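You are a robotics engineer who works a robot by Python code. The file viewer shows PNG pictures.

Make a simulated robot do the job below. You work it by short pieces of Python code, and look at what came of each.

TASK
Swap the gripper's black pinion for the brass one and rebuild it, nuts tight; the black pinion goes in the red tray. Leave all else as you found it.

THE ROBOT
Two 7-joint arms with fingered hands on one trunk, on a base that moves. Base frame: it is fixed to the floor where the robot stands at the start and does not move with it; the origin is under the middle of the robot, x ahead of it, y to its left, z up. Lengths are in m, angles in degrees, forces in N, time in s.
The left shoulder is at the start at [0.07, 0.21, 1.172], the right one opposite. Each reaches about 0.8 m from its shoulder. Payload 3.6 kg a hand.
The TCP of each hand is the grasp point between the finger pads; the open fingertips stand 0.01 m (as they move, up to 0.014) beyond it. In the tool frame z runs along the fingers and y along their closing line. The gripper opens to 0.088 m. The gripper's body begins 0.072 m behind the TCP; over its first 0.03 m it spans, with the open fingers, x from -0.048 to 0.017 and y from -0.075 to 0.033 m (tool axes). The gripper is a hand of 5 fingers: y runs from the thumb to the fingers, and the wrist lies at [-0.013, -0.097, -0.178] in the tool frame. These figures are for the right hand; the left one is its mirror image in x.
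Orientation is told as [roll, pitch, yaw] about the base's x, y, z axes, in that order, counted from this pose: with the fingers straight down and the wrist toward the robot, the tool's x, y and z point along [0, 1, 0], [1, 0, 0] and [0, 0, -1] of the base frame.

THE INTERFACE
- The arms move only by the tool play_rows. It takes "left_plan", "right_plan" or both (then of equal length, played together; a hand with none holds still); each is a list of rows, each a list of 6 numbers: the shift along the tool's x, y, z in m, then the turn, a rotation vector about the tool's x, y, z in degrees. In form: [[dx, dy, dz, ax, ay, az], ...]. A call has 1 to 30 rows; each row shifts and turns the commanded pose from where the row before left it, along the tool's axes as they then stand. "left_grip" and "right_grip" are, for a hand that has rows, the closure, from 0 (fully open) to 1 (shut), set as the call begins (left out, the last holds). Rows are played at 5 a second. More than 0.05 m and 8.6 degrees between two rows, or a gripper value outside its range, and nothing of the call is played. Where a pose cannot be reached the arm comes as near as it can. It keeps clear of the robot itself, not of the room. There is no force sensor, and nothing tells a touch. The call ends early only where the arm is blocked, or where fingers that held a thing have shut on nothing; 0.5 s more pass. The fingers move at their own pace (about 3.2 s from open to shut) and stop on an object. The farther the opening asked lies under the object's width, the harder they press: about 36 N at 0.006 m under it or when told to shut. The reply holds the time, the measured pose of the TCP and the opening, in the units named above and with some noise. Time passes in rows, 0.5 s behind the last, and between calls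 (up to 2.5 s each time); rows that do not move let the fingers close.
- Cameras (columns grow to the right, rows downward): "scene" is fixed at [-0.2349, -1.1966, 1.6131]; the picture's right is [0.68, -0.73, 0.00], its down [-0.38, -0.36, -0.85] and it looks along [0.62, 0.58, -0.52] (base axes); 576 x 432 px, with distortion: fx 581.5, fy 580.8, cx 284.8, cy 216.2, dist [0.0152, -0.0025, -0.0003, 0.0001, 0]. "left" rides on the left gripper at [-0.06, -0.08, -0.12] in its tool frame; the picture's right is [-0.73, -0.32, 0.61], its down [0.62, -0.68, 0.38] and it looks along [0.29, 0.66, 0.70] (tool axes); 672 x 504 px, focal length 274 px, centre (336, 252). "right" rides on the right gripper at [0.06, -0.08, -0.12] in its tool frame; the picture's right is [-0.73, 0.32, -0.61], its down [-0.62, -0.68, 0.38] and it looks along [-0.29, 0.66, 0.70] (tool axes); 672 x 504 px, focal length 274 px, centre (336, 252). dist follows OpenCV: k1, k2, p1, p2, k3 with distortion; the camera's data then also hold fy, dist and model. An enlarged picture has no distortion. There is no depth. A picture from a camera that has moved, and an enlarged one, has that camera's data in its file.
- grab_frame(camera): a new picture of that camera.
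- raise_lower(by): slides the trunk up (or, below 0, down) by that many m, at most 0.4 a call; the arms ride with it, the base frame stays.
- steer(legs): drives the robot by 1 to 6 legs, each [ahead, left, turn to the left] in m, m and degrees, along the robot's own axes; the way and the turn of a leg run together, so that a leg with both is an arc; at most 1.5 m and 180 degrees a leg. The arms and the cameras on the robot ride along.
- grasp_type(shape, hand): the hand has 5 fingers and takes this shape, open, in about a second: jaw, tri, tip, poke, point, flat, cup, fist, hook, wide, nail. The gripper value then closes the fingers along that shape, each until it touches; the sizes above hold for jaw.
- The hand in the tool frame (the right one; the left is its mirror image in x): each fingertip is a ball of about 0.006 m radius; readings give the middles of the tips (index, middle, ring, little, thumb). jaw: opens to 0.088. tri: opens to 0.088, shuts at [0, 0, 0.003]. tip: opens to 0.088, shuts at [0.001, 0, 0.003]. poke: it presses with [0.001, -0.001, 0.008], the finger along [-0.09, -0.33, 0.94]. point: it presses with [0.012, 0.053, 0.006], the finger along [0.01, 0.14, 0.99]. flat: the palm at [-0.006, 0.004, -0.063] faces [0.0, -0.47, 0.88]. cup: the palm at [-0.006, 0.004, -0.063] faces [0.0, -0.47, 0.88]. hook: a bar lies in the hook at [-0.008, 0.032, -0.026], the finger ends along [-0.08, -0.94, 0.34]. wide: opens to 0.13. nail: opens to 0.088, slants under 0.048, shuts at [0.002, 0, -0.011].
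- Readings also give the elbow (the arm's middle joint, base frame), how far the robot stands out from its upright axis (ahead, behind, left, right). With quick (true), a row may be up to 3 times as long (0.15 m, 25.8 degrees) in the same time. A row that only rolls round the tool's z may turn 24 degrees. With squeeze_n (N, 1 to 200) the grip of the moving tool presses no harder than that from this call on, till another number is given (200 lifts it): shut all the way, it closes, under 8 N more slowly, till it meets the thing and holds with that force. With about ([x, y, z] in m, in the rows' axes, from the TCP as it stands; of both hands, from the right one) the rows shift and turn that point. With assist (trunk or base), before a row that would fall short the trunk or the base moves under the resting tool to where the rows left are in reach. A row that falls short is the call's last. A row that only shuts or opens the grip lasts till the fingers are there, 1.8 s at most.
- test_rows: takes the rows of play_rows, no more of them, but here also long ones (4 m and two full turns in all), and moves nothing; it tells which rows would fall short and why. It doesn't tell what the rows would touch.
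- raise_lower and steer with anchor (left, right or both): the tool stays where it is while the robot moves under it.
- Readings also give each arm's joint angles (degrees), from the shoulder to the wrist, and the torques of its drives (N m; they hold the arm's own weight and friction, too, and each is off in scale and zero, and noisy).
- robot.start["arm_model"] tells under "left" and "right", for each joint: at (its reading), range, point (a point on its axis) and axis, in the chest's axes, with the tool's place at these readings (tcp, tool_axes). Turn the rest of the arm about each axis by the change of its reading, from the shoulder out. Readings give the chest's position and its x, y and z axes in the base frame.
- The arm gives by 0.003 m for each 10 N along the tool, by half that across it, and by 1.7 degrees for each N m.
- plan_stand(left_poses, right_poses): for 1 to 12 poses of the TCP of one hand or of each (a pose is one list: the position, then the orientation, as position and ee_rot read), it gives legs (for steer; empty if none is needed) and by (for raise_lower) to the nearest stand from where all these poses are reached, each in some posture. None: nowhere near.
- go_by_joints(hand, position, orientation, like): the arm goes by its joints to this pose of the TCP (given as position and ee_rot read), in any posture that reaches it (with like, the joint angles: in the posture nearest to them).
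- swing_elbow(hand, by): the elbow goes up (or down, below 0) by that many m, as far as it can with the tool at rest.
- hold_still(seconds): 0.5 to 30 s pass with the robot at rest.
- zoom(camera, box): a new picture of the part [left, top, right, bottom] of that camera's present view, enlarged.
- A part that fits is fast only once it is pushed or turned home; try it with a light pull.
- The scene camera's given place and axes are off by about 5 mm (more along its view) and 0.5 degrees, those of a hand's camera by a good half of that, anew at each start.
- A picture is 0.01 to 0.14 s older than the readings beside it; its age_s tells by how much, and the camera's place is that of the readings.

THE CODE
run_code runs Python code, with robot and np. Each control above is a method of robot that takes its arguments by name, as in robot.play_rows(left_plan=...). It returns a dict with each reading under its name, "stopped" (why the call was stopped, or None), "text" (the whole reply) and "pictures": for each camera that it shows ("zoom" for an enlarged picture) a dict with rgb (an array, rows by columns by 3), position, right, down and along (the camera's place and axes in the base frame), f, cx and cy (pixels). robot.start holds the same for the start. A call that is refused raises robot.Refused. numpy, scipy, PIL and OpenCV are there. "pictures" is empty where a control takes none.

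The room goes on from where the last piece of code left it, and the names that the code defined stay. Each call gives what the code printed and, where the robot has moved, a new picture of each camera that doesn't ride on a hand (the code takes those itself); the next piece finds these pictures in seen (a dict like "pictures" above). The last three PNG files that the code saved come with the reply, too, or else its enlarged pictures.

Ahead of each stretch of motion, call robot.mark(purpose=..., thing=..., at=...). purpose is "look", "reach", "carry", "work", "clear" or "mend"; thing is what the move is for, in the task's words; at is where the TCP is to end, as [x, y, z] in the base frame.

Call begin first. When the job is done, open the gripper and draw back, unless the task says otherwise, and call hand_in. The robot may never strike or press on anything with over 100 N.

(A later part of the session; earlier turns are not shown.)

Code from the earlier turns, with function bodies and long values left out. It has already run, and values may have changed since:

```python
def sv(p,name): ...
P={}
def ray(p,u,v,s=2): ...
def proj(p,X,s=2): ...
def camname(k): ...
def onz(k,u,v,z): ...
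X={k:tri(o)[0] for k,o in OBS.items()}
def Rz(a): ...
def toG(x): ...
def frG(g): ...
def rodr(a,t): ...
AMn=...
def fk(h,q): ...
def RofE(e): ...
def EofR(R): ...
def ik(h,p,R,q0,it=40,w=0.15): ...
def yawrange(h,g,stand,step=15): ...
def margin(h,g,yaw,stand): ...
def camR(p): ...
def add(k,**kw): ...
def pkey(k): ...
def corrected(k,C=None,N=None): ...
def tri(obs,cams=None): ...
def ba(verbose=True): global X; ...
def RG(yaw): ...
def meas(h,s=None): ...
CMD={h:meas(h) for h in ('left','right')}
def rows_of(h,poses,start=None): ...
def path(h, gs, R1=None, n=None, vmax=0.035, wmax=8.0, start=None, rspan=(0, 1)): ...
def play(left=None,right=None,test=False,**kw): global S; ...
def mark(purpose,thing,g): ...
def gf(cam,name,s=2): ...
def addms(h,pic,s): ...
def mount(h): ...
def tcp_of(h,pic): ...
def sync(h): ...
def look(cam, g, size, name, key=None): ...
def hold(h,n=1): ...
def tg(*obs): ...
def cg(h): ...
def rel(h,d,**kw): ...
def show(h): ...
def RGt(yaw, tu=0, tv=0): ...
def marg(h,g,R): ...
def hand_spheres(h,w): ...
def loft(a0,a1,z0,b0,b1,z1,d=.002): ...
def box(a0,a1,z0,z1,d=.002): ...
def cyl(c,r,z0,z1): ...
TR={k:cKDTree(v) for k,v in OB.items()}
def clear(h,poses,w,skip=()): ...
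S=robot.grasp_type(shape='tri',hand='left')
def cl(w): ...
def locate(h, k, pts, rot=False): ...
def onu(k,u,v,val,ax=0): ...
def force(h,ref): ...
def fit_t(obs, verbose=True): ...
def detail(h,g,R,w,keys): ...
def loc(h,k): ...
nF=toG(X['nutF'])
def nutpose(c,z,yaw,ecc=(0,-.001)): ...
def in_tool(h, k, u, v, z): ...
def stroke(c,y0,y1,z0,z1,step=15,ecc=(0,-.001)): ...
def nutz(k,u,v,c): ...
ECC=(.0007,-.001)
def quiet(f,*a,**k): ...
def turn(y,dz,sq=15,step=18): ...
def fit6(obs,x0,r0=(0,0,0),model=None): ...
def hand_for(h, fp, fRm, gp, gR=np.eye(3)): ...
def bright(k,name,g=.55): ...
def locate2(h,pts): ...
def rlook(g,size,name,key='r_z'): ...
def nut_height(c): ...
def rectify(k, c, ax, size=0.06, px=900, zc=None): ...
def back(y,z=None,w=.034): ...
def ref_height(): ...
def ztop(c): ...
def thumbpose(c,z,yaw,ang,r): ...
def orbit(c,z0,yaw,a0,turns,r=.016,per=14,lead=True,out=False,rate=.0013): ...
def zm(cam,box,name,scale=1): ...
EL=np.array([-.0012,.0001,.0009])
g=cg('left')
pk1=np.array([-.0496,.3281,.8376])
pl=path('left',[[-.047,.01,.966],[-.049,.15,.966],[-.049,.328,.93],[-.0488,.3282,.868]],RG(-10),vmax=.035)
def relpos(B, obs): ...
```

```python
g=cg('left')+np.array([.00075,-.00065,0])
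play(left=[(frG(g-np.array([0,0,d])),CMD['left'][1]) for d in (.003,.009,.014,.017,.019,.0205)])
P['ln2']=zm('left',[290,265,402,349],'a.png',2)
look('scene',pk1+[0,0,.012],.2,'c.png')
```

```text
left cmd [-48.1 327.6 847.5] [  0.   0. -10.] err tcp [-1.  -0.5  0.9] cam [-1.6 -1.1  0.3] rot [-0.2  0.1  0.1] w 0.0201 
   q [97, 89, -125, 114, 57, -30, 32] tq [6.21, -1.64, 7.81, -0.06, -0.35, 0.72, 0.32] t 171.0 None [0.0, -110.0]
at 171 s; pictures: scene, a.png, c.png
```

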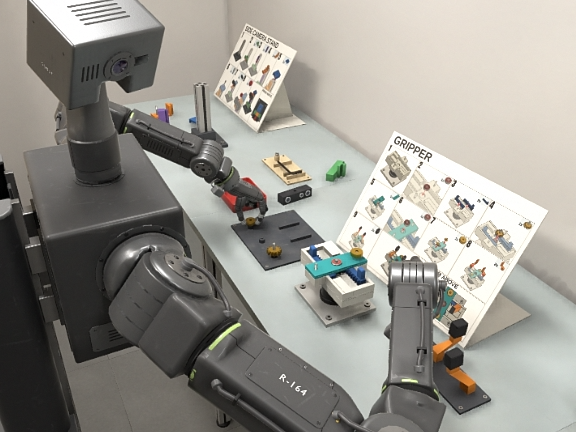

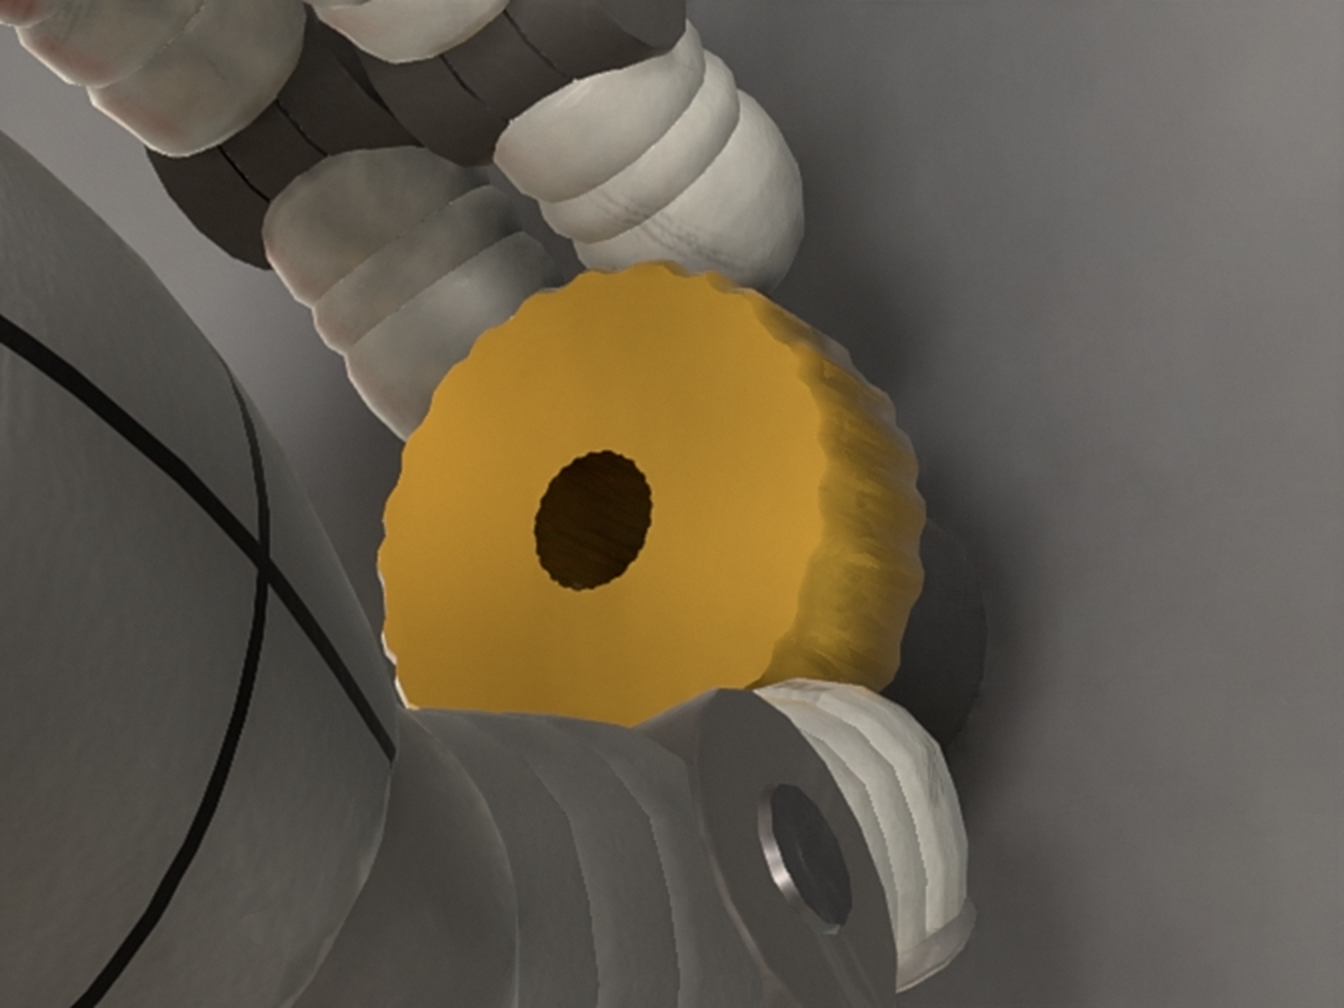

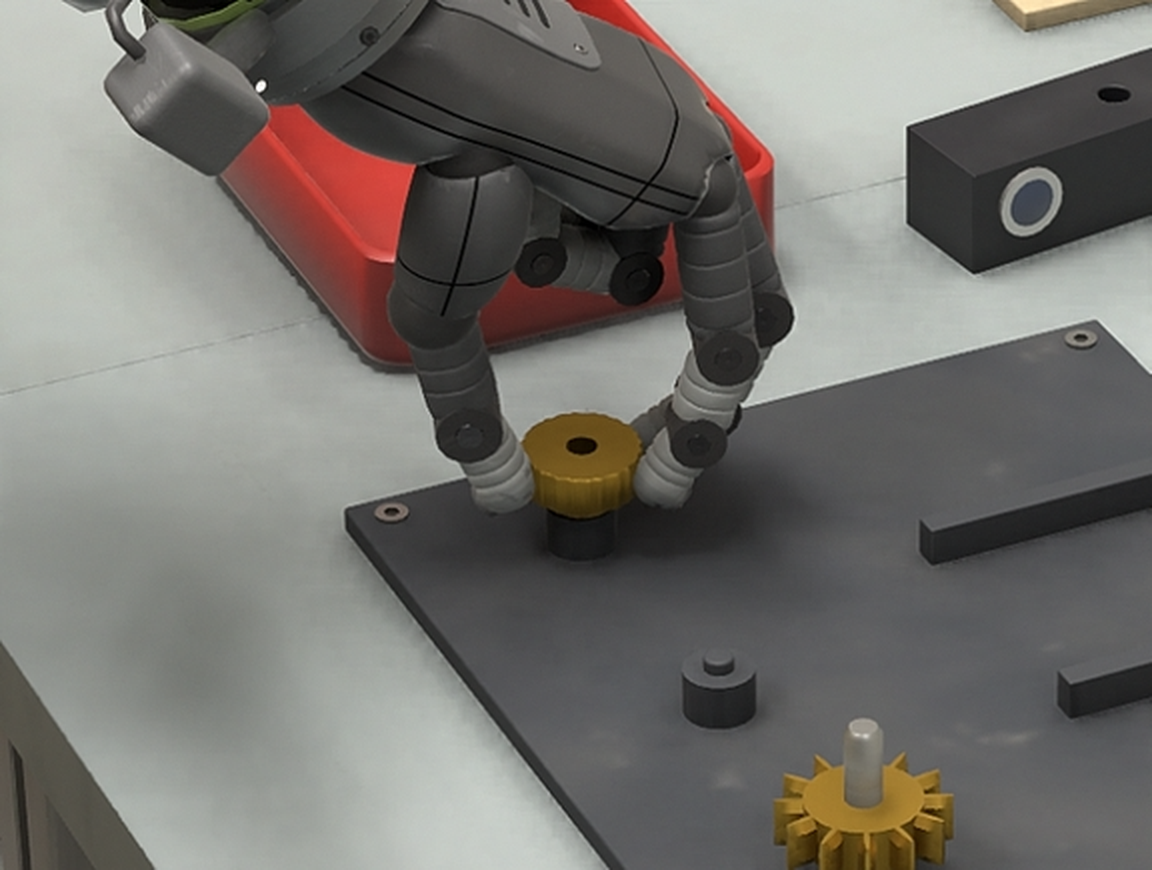

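```python
PEG1_CMD=cg('left').copy()
print(list(TR.keys()))
for y in (-170,-160,-150,-140,-130,-120,-100,0,20,35,50,60,75):
    print(y,marg('left',np.array([nF[0],nF[1],.9295]),RG(y)),end=' '); clear('left',[nutpose(nF,.9292,y,ECC)],.034,skip=('nutF','cover','nutN'))
print(S['text'])
```

```text
['house', 'cover', 'nutN', 'nutF', 'board', 'table', 'fL', 'tenons', 'fR']
-170 (-9, [99, -3, -141, 36, -20, 81, 34]) 9:house/index0
-160 (-9, [99, 1, -138, 41, -19, 81, 44]) 9:house/middle0
-150 (-9, [99, 6, -132, 47, -21, 81, 54]) 9:house/index0
-140 (-9, [98, 12, -125, 53, -27, 81, 65]) 9:house/middle0
-130 (4, [97, 17, -119, 59, -31, 76, 76]) 9:house/index0
-120 (11, [97, 21, -116, 66, -35, 69, 87]) 9:house/index0
-100 (28, [99, 28, -117, 78, -39, 53, 107]) 9:house/index0
0 (17, [103, 27, -117, 108, 54, -64, 95]) 9:house/thumb0
20 (13, [111, 16, -128, 104, 65, -67, 117]) 9:house/thumb0
35 (11, [115, 8, -133, 99, 76, -69, 128]) 9:house/thumb0
50 (9, [116, 1, -136, 93, 89, -71, 136]) 9:house/thumb0
60 (7, [116, -2, -138, 88, 97, -74, 140]) 9:house/thumb0
75 (3, [115, -7, -141, 80, 108, -78, 145]) 11:house/thumb0
clock: 171.0
left_position: [0.6131, -0.292, 0.8484]
left_ee_rot: [-0.2, 0.0, -30.4]
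left_width: 0.0201
left_shape: tri
left_fingertips: [[-0.0074, 0.0134, 0.0031], [0.0069, 0.0166, 0.0029], [0.0214, -0.0049, -0.0538], [0.0308, -0.0056, -0.0578], [0.0009, -0.0166, 0.0018]]
left_joint angles: [96.6, 89.2, -124.8, 113.9, 56.9, -30.3, 32.5]
left_joint torques: [6.21, -1.64, 7.81, -0.06, -0.35, 0.72, 0.32]
left_elbow: [0.3366, -0.0579, 1.1606]
right_position: [0.5216, -0.8303, 0.961]
right_ee_rot: [-45.0, 0.2, 69.7]
right_width: 0.0304
right_shape: tri
right_fingertips: [[0.0083, 0.0212, 0.003], [-0.0068, 0.0222, 0.0044], [-0.0209, -0.0066, -0.0465], [-0.0311, -0.0068, -0.0515], [0.0005, -0.0225, 0.0022]]
right_joint angles: [51.4, 56.6, -57.5, 116.6, 64.3, -42.7, -50.7]
right_joint torques: [10.59, 3.54, 5.3, 1.14, 0.05, 0.55, -0.03]
right_elbow: [0.1176, -1.0108, 1.066]
left joints allow a turn about the tool's z of: [0.0, -110.0]
trunk travel left (down, up): [-0.707, 0.233]
robot x, y, heading: [0.0629, -0.5093, -20.6]
stands out: [0.561, 0.267, 0.579, 0.527]
chest position: [0.0659, -0.5052, 1.1721]
chest axes: [[0.9359, -0.3523, -0.0018], [0.3523, 0.9359, -0.0006], [0.0019, -0.0001, 1.0]]
at 171 s; pictures: none, as the robot has not moved
```

```python
gF=toG(nutpose(nF,.9292,-125,ECC)[0]); print(gF)
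g=cg('left')
up=path('left',[g+[0,0,.05],[-.03,.27,.975],[gF[0],.06,.985],gF+[0,0,.05],gF],RG(-125),vmax=.036,rspan=(.05,.9))
print(len(up)); clear('left',up,.034,skip=('nutN','fL','fR'))
play(left=up,test=True)
mark('clear','near nut',g+[0,0,.05])
play(left=hold('left',2),left_grip=cl(.036))
look('scene',pk1+[0,0,.012],.2,'c.png'); P['ln3']=zm('left',[290,265,402,349],'a.png',2)
```

```text
[ 0.0481 -0.0022  0.9283]
19
21:table/middle0 42:table/index0 67:table/thumb0 90:table/index0 110:table/middle0 124:table/middle0 132:table/index0 120:house/index0 102:house/index0 85:house/index0 72:house/index0 64:house/middle0 59:tenons/index0 53:nutF/middle0 42:nutF/middle0 38:nutF/middle0 19:nutF/middle0 3:nutF/thumb0 1:nutF/thumb0
19 every row is in reach
left fingertips at the last pose, as now bent (base frame): [[0.572, -0.636, 0.926], [0.578, -0.649, 0.926], [0.604, -0.649, 0.983], [0.609, -0.657, 0.987], [0.602, -0.624, 0.927]]
left cmd [-48.1 327.6 847.5] [  0.   0. -10.] err tcp [-0.7 -0.7  0.6] cam [-1.3 -1.2  0.1] rot [-0.2  0.1  0.1] w 0.0349 
   q [96, 89, -125, 114, 57, -30, 33] tq [7.11, -0.77, 7.89, 0.11, -0.22, 0.49, 0.27] t 172.6 None [0.0, -110.0]
at 173 s; pictures: scene, c.png, a.png
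```

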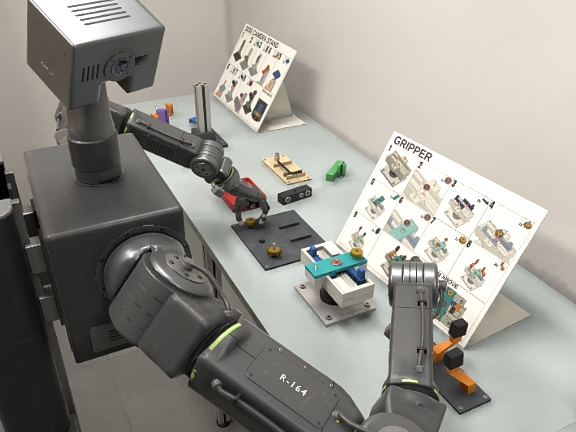

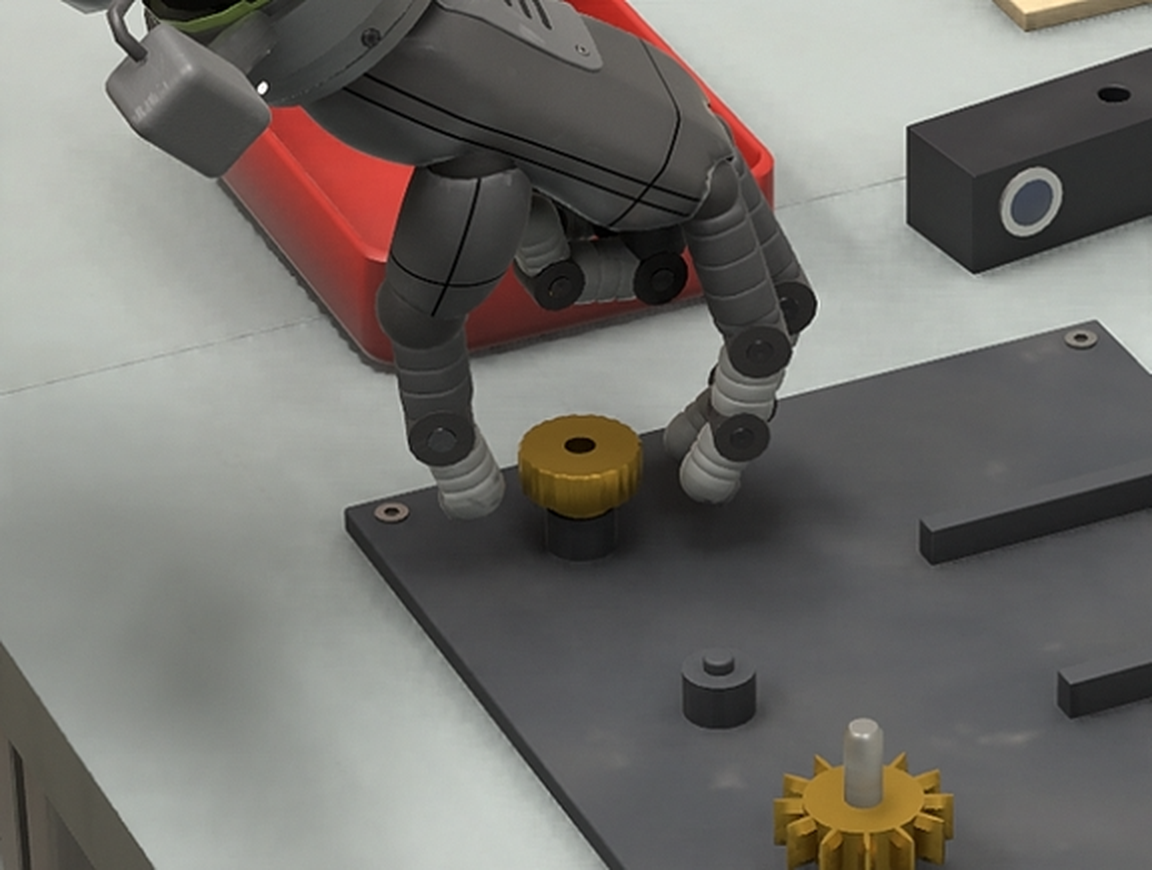

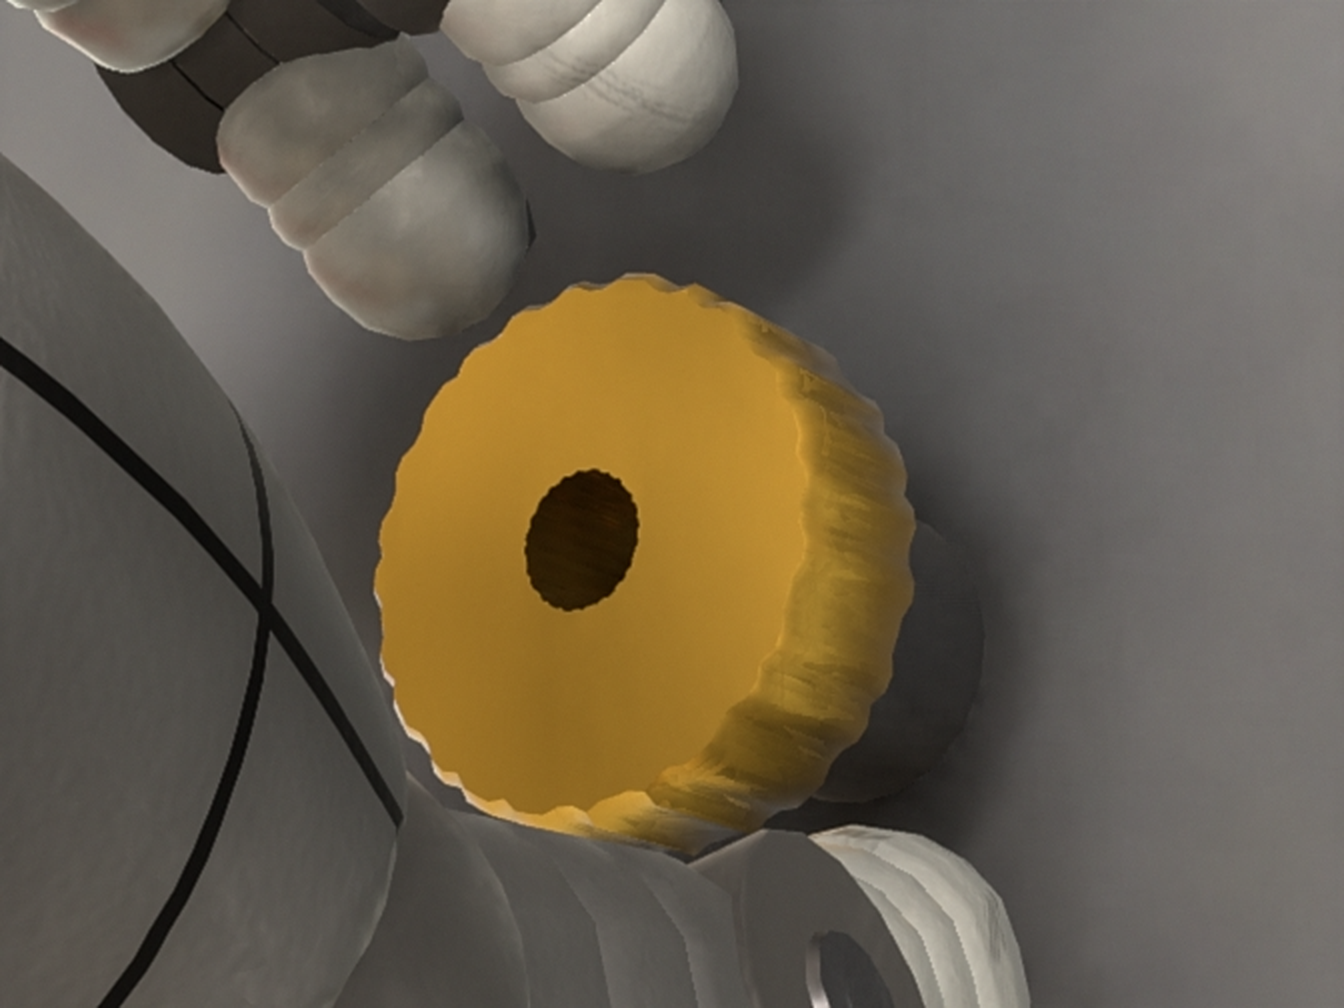

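```python
mark('reach','far nut',gF)
up=path('left',[g+[0,0,.02],g+[0,0,.06],[-.03,.26,.975],[gF[0],.05,.985],gF+[0,0,.05],gF+[0,0,.02],gF],RG(-125),vmax=.036,rspan=(.05,.9))
play(left=up,left_grip=cl(.040))
NUT=dict(c=nF,z=.9292,yaw=-125,turned=0)
P['lf0']=zm('left',[290,265,402,349],'a.png',2)
rlook(np.array([nF[0],nF[1],.928]),.08,'b.png'); print(ztop(nF)); print(S['chest position'])
```

```text
left cmd [ 48.1  -2.2 928.3] [   0.    0. -125.] err tcp [-1.1  0.7 -0.7] cam [-0.6 -0.6  0. ] rot [-0.1  0.   0.1] w 0.0383 
   q [89, 23, -102, 64, 133, -77, -92] tq [21.93, 0.48, 7.77, -1.17, 0.22, -0.01, 0.23] t 177.6 None [10.0, -70.0]
numpy/_core/fromnumeric.py:3860: RuntimeWarning: Mean of empty slice.
  return _methods._mean(a, axis=axis, dtype=dtype,
numpy/_core/_methods.py:144: RuntimeWarning: invalid value encountered in scalar divide
  ret = ret.dtype.type(ret / rcount)
nan
[0.067, -0.5086, 1.1712]
at 178 s; pictures: scene, a.png, b.png
```

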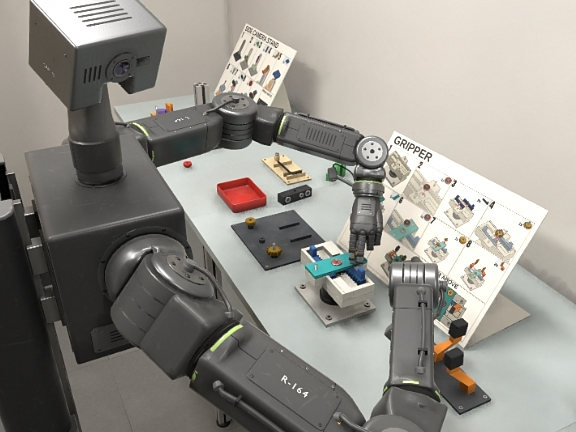

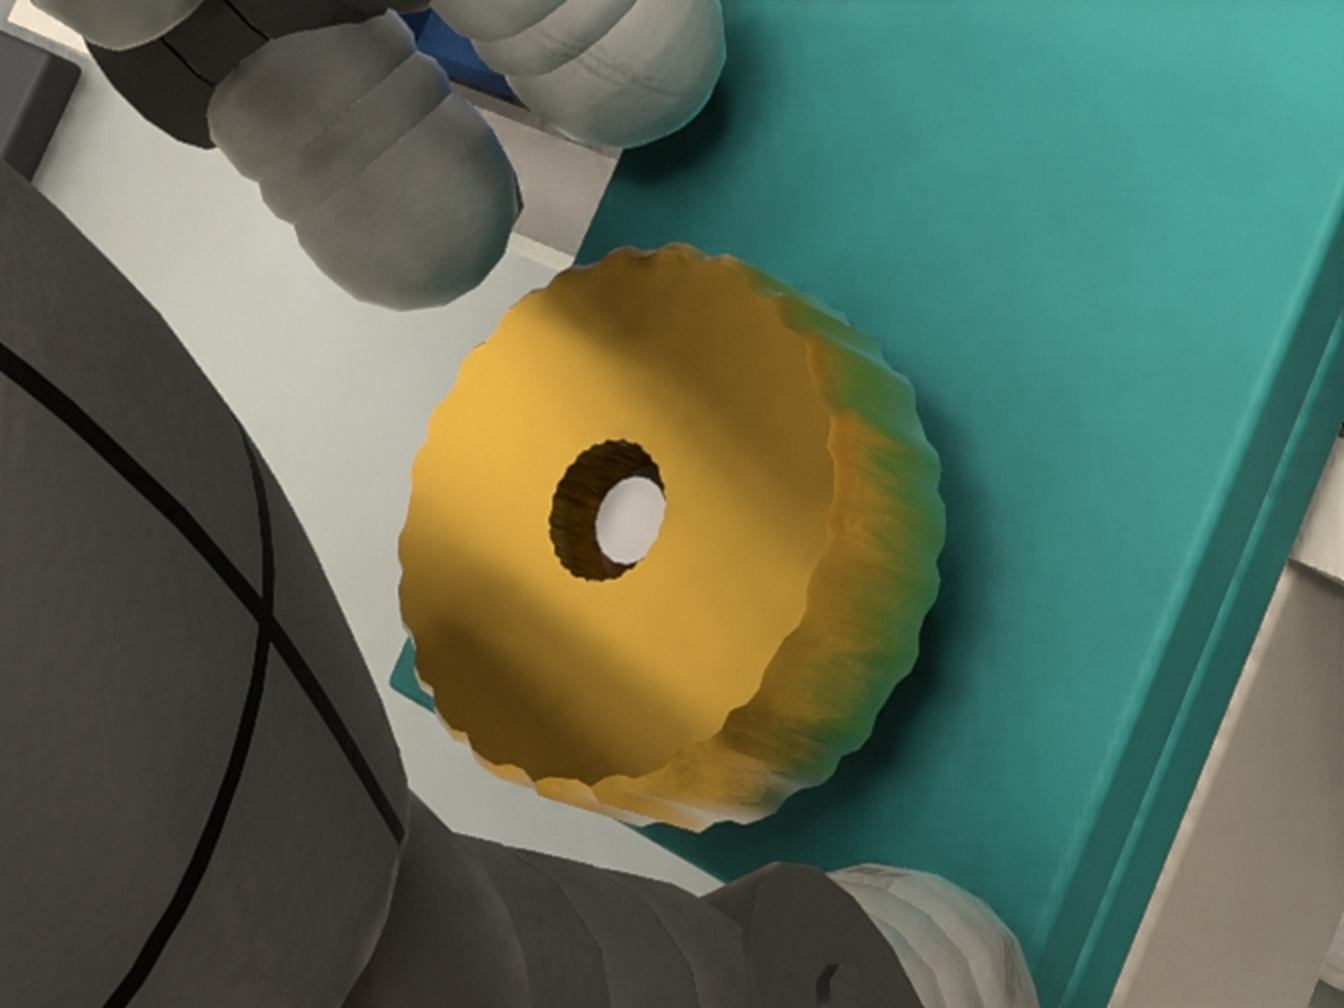

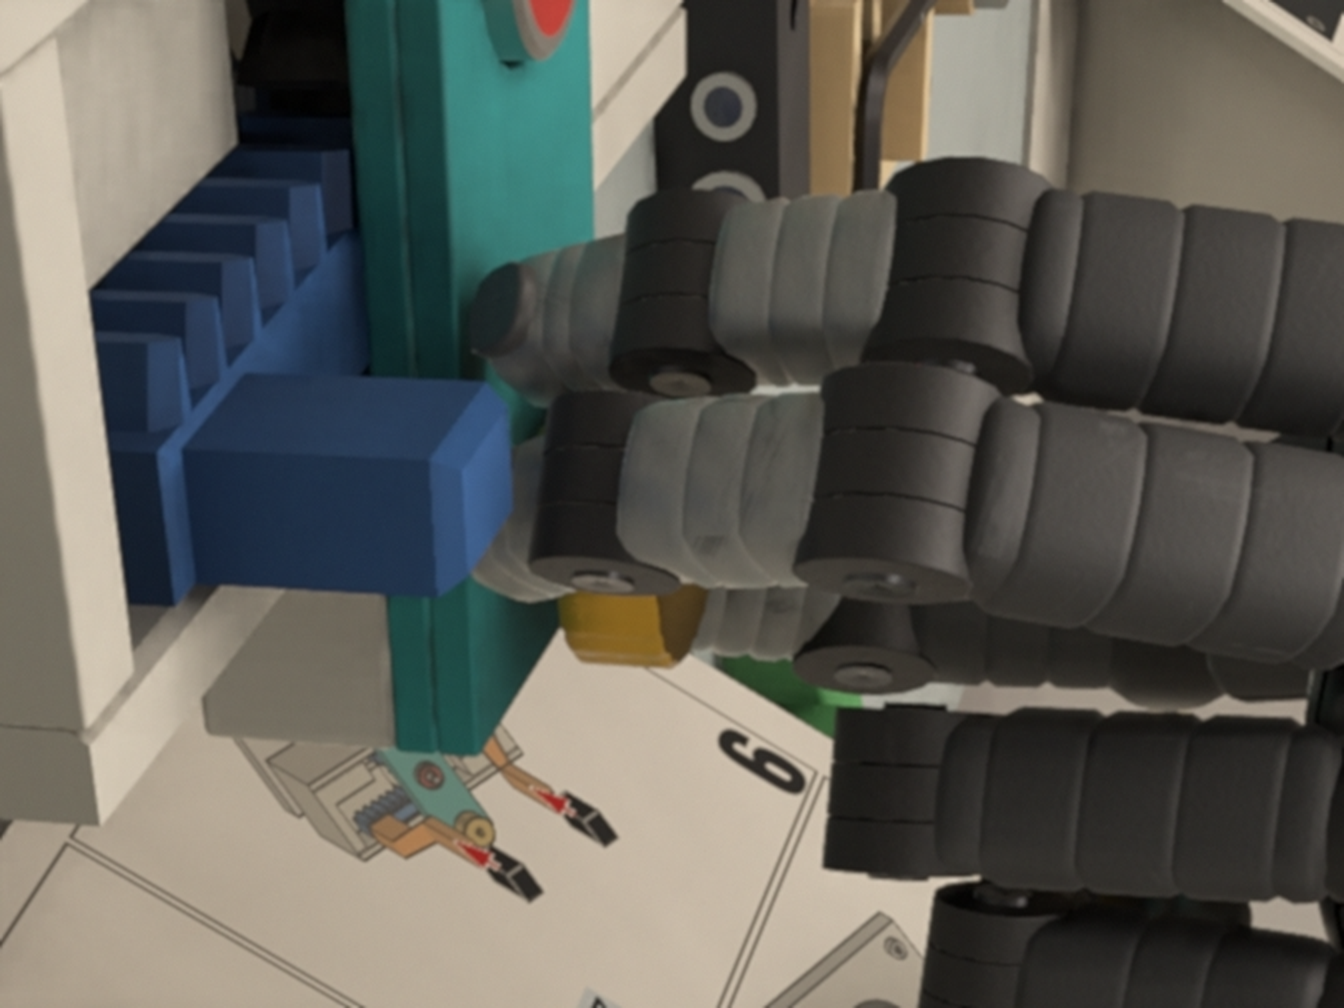

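```python
for z in (-.003,-.002,-.001): print(np.round(in_tool('left','lf0',607,510,z)*1000,1))
play(left=stroke(nF,-125,55,.9292,.9297,15,ECC),test=True)
play(left=stroke(nF,-125,70,.9292,.9297,15,ECC),test=True)
print(AMn['left']['rng'])
P['l32']=gf('left','a.png')
```

```text
[-1.  -1.7 -3. ]
[-0.5 -1.1 -2. ]
[-0.  -0.4 -1. ]
13 every row is in reach
left fingertips at the last pose, as now bent (base frame): [[0.616, -0.625, 0.926], [0.607, -0.612, 0.925], [0.573, -0.62, 0.976], [0.567, -0.612, 0.981], [0.569, -0.648, 0.926]]
14 every row is in reach
left fingertips at the last pose, as now bent (base frame): [[0.613, -0.619, 0.926], [0.601, -0.608, 0.925], [0.57, -0.624, 0.976], [0.562, -0.618, 0.981], [0.573, -0.653, 0.926]]
[[ -66.  170.]
 [ -23.  147.]
 [-147.  147.]
 [   2.  144.]
 [-164.  164.]
 [ -81.   81.]
 [-172.  172.]]
at 178 s; pictures: scene, a.png
```

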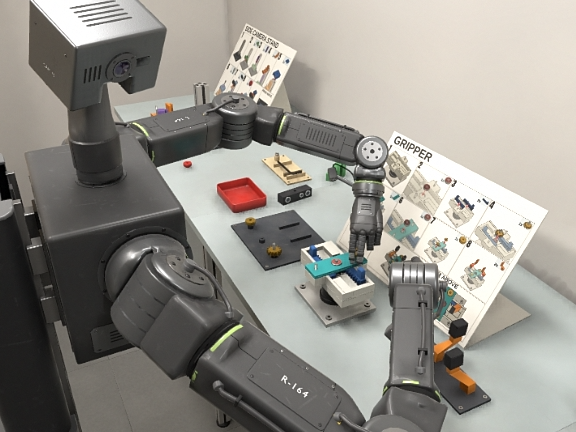

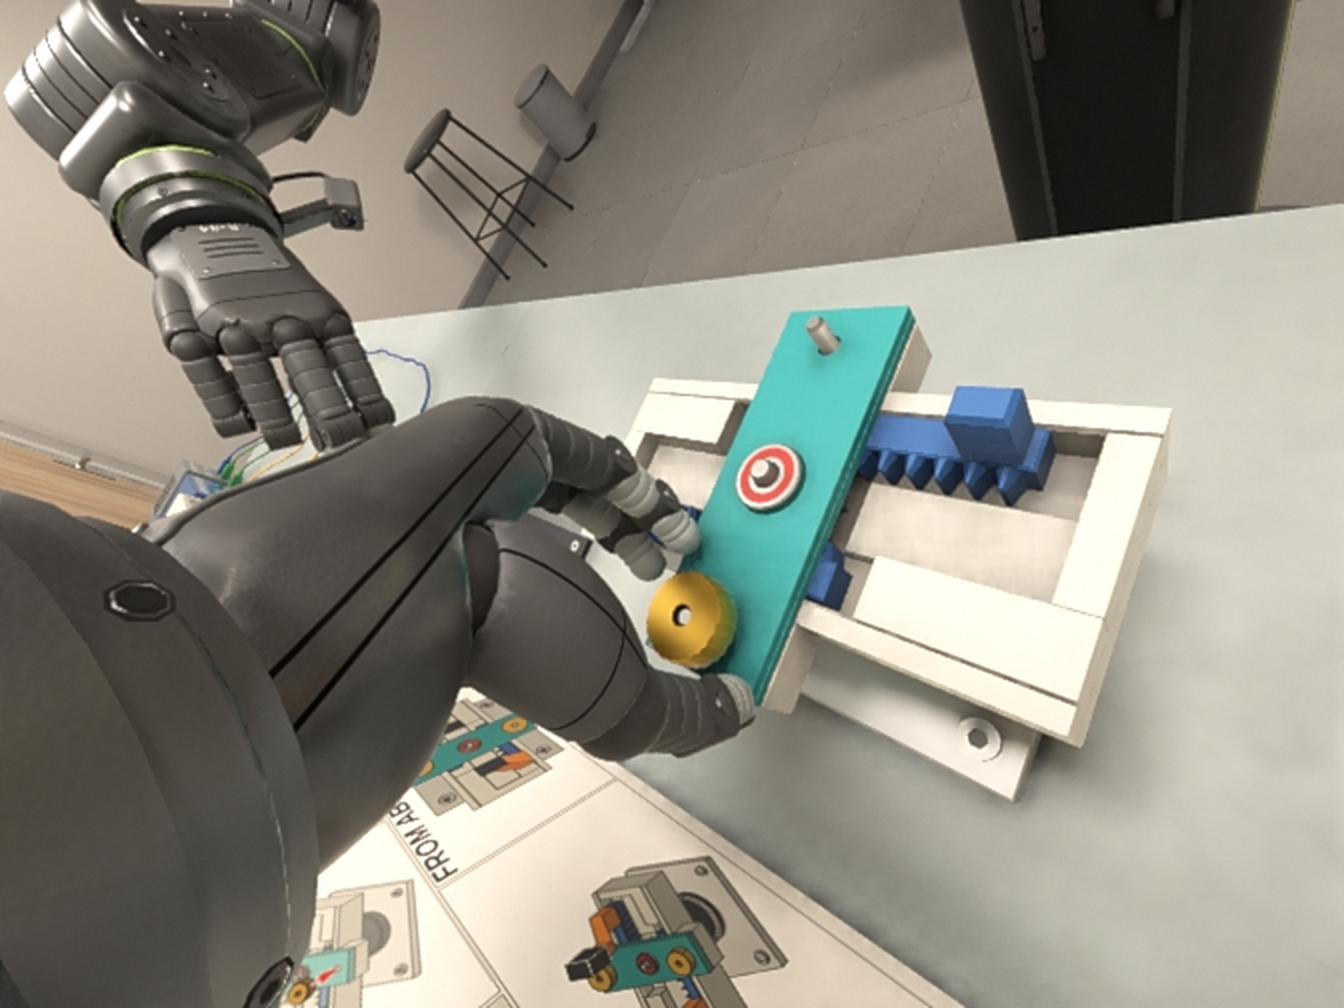

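```python
e=locate('left','l32',[(X['cov_nl'],907,307),(X['cov_nr'],792,313),(X['h_nl'],1171,409),(X['h_nr'],654,379),(X['h_fl'],1075,738),(X['shaft'],762,467),(X['nutF'],681.2,615)])
print(np.round(onu('l32',681.2,615,.9308,2)*1000,1), np.round(onu('l32',815,322,.9287,2)*1000,1))
```

```text
seen err [-0.  -0.7  0.4] res [0.8  0.17 0.1  0.52 1.   1.03 0.24]
[ 48.3  -1.6 930.8] [-47.7  -1.3 928.7]
at 178 s; pictures: none, as the robot has not moved
```

```python
EL_near=EL.copy(); EL=np.array([-.0005,-.0007,.0004])
mark('work','far nut',[nF[0],nF[1],.9336])
quiet(play,left=[nutpose(nF,.9292,-125,ECC)]*3,left_grip=1.0,squeeze_n=200); show('left')
P['lf1']=zm('left',[290,265,402,349],'a.png',2)
play(left=stroke(nF,-125,-80,.9292,.9293,8,ECC))
NUT.update(yaw=-80,z=.9293,turned=45)
P['lf2']=zm('left',[290,265,402,349],'b.png',2)
```

```text
left cmd [ 47.4  -1.4 928.8] [   0.    0. -125.] err tcp [-0.9  0.5 -1. ] cam [ 0.6 -0.4  0.5] rot [-0.1  0.   0. ] w 0.0186 
   q [89, 23, -102, 65, 132, -77, -92] tq [21.27, -0.23, 7.62, -1.33, 0.43, -0.51, 0.3] t 178.9 None [10.0, -70.0]
left cmd [ 48.1  -2.1 928.9] [  0.   0. -80.] err tcp [-1.6  0.8 -0.7] cam [-1.3  1.1  0.7] rot [-0.2  0.1  0.2] w 0.0113 
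   q [98, 35, -113, 90, 122, -40, -42] tq [20.3, -1.59, 9.57, -0.39, 0.34, 0.79, 0.36] t 180.9 None [50.0, -20.0]
at 181 s; pictures: scene, a.png, b.png
```

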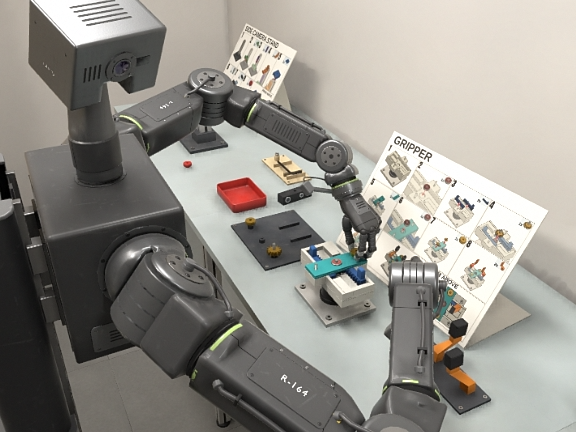

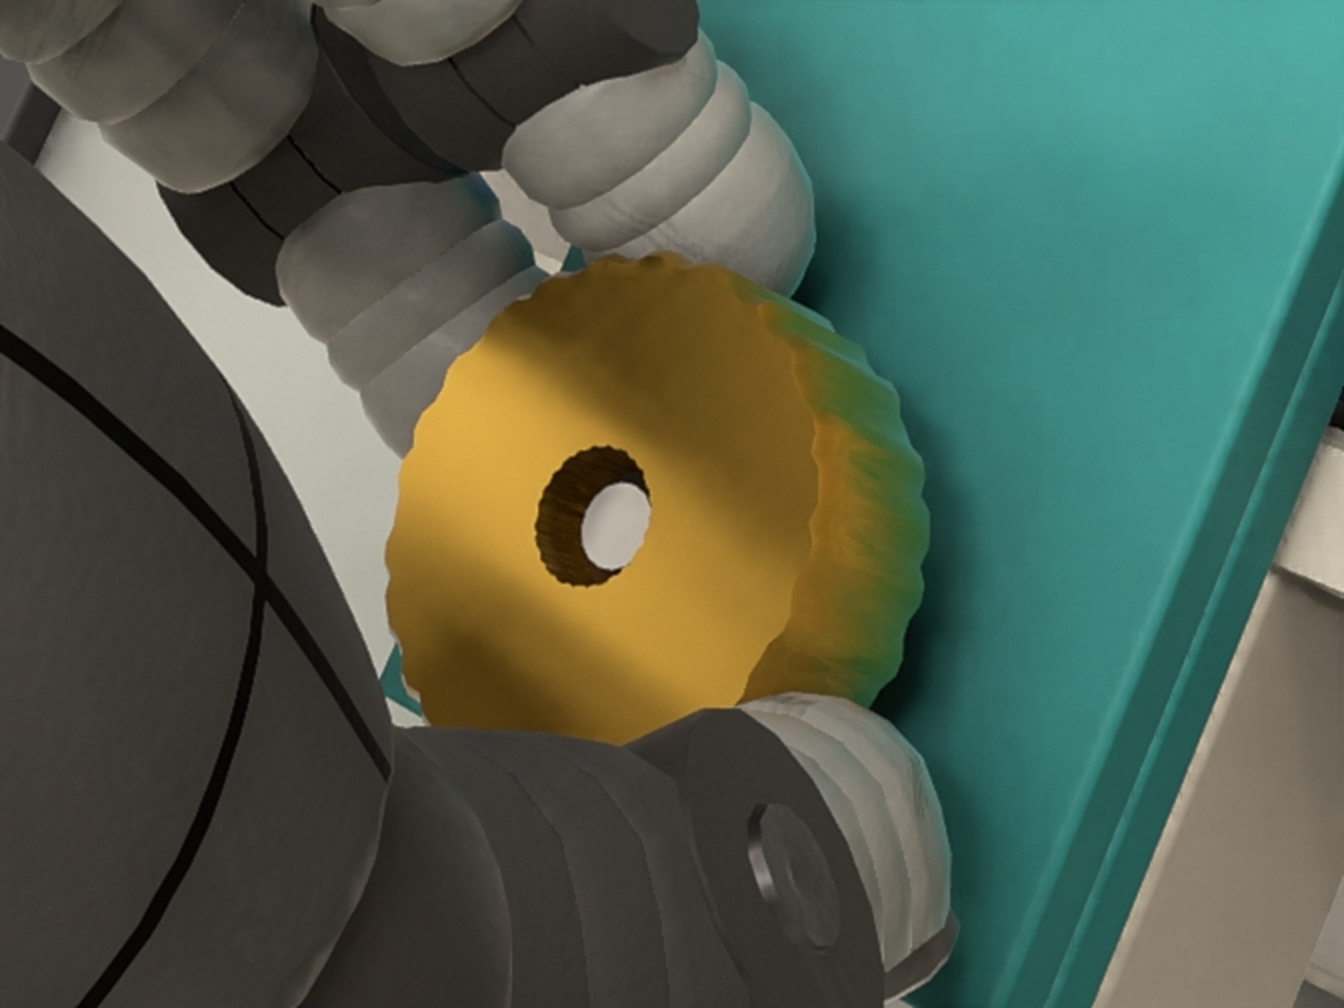

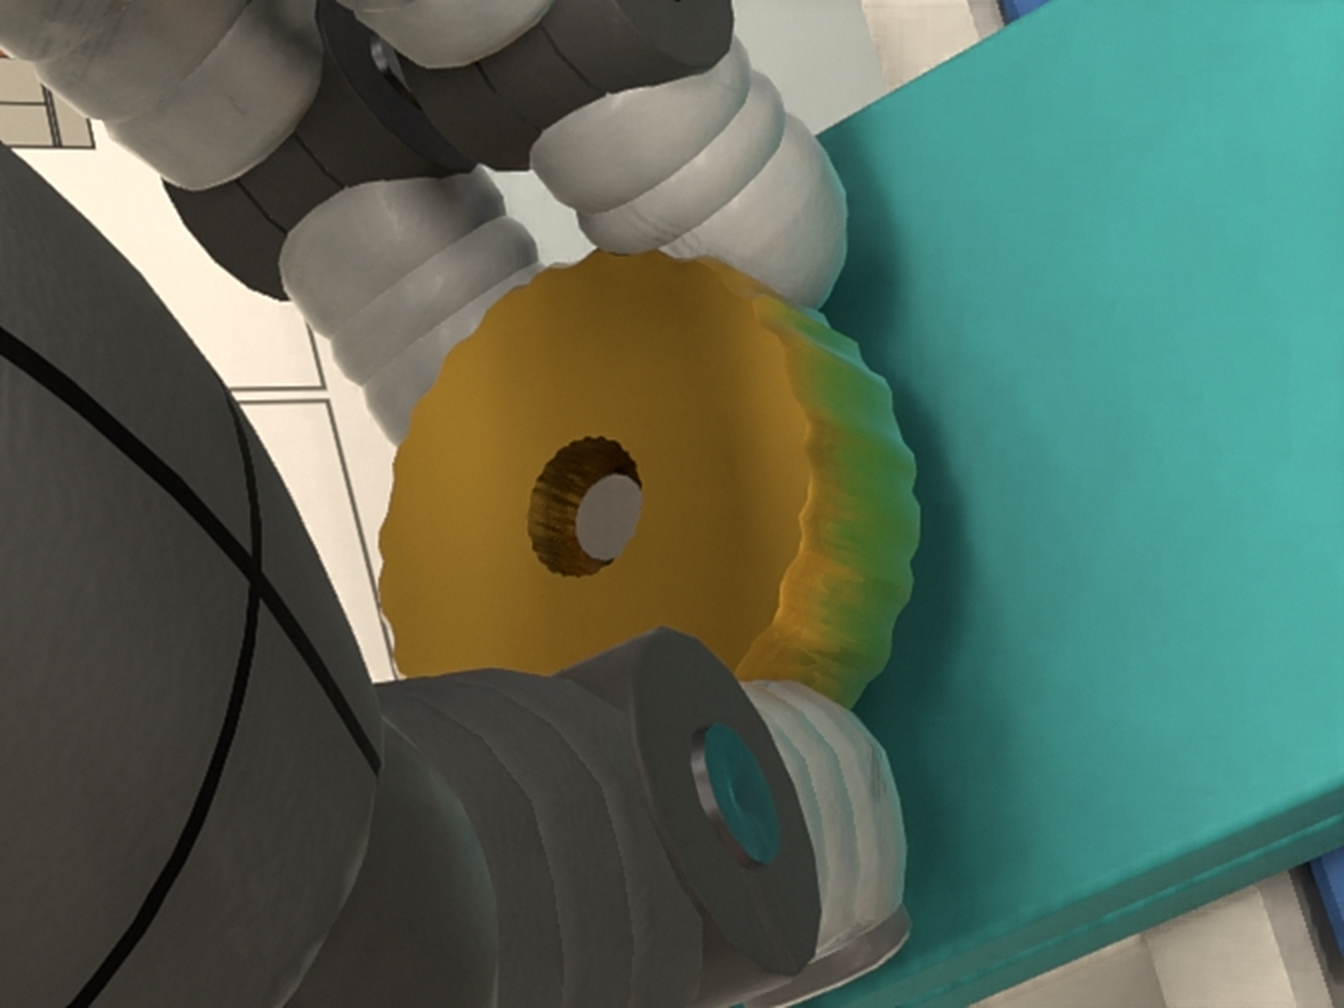

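```python
play(left=stroke(nF,-80,65,.9293,.9297,15,ECC),left_grip=1.0,squeeze_n=18)
NUT.update(yaw=65,z=.9297,turned=190)
P['lf3']=zm('left',[290,265,402,349],'a.png',2)
rlook(np.array([nF[0],nF[1],.928]),.08,'b.png')
```

```text
left cmd [ 49.6  -0.4 929.3] [ 0.  0. 65.] err tcp [-0.8 -0.1 -0.3] cam [-1.4 -0.9 -0.2] rot [-0.2  0.1  0.2] w 0.0151 
   q [113, 1, -133, 87, 95, -80, 143] tq [17.62, 0.81, 5.19, -2.59, 0.12, -0.63, 0.2] t 183.7 None [100.0, -20.0]
at 184 s; pictures: scene, a.png, b.png
```

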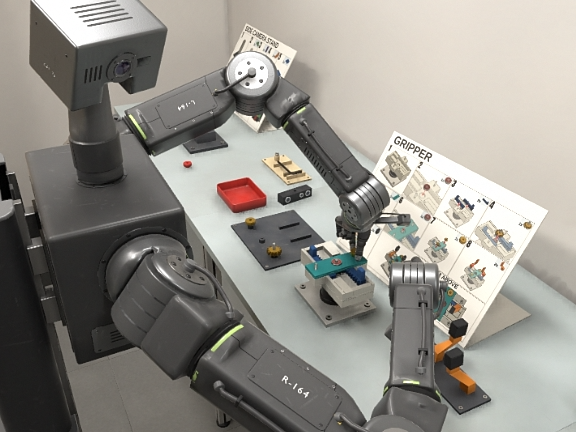

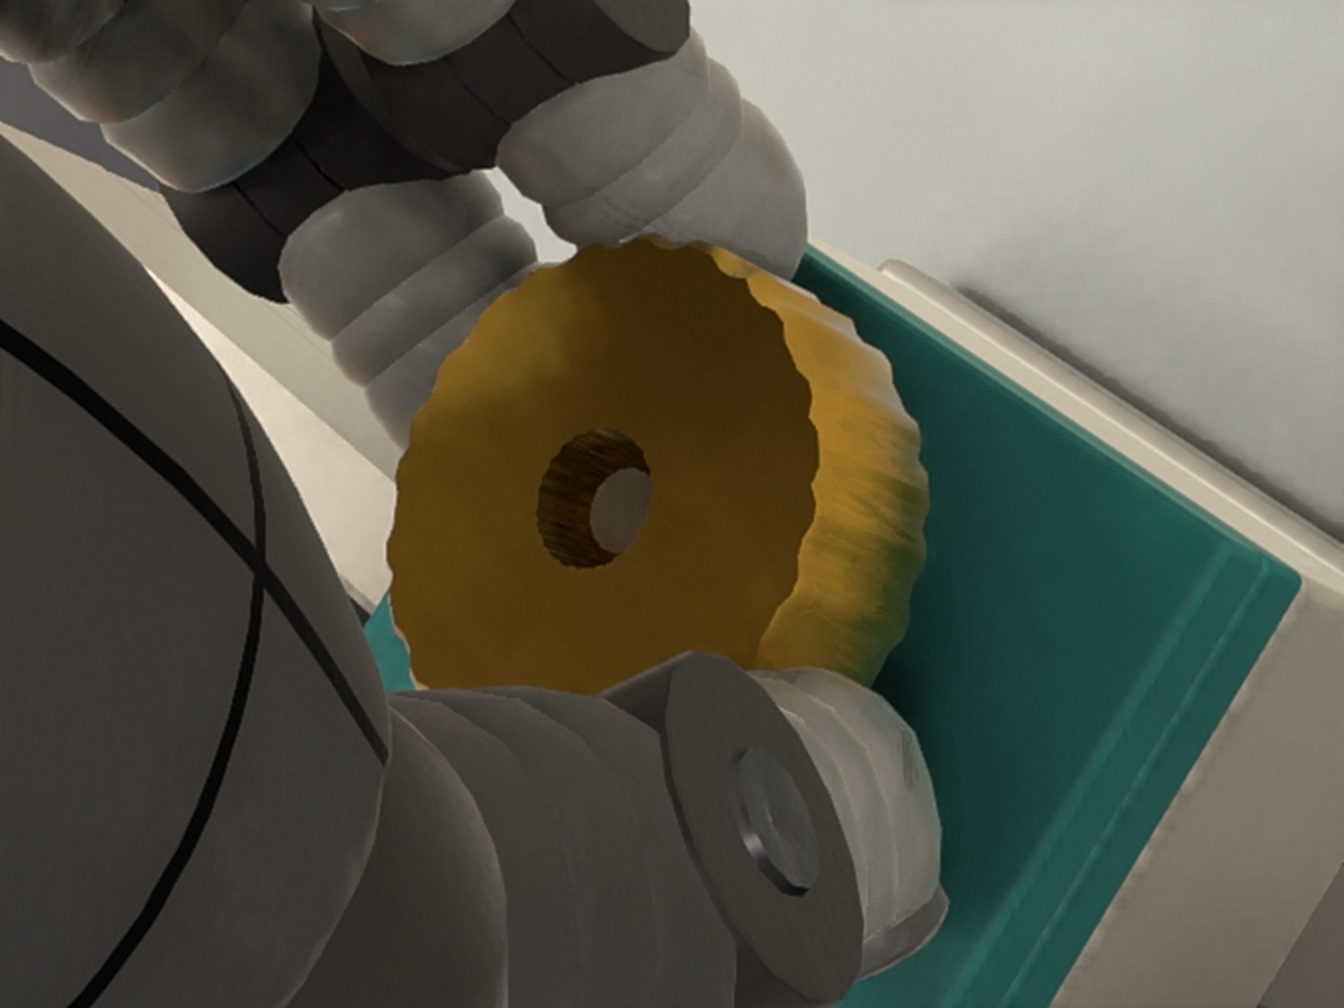

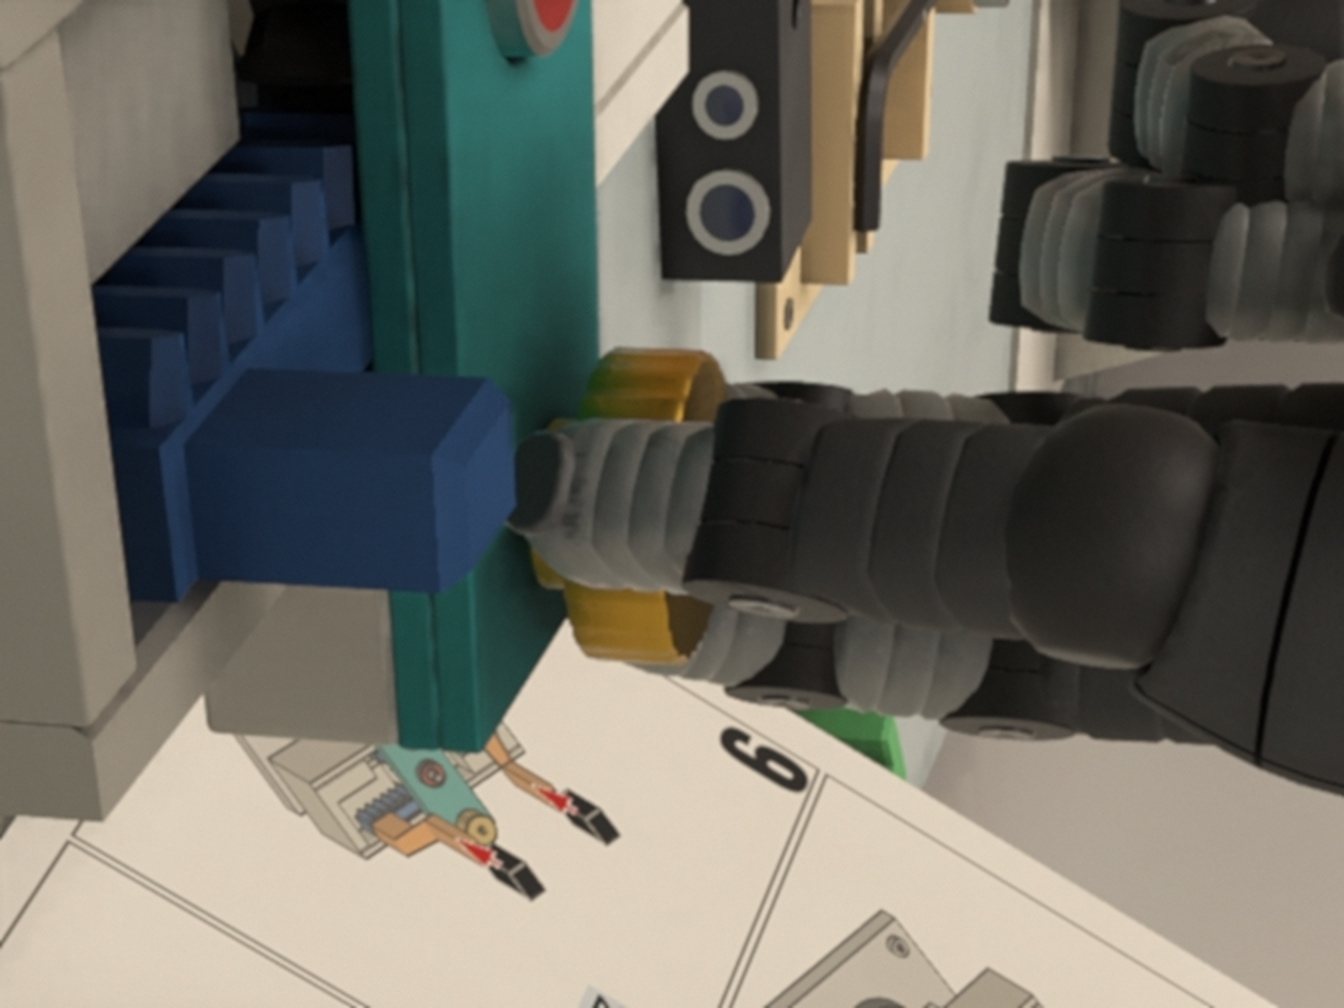

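```python
for i in range(3):
    back(-125,w=.035); turn(60,.00051,15); print(NUT['turned'],S['left_width'],S['clock'],S['left_joint angles'])
P['lf4']=zm('left',[290,265,402,349],'a.png',2)
rlook(np.array([nF[0],nF[1],.928]),.08,'b.png')
```

```text
375 0.0172 191.8 [113.5, 2.5, -132.9, 89.9, 91.1, -78.5, 140.5]
560 0.0166 200.3 [113.4, 2.5, -132.8, 89.8, 91.0, -78.6, 140.1]
745 0.0153 208.6 [113.3, 2.2, -133.0, 89.5, 91.1, -78.7, 140.3]
at 209 s; pictures: scene, a.png, b.png
```

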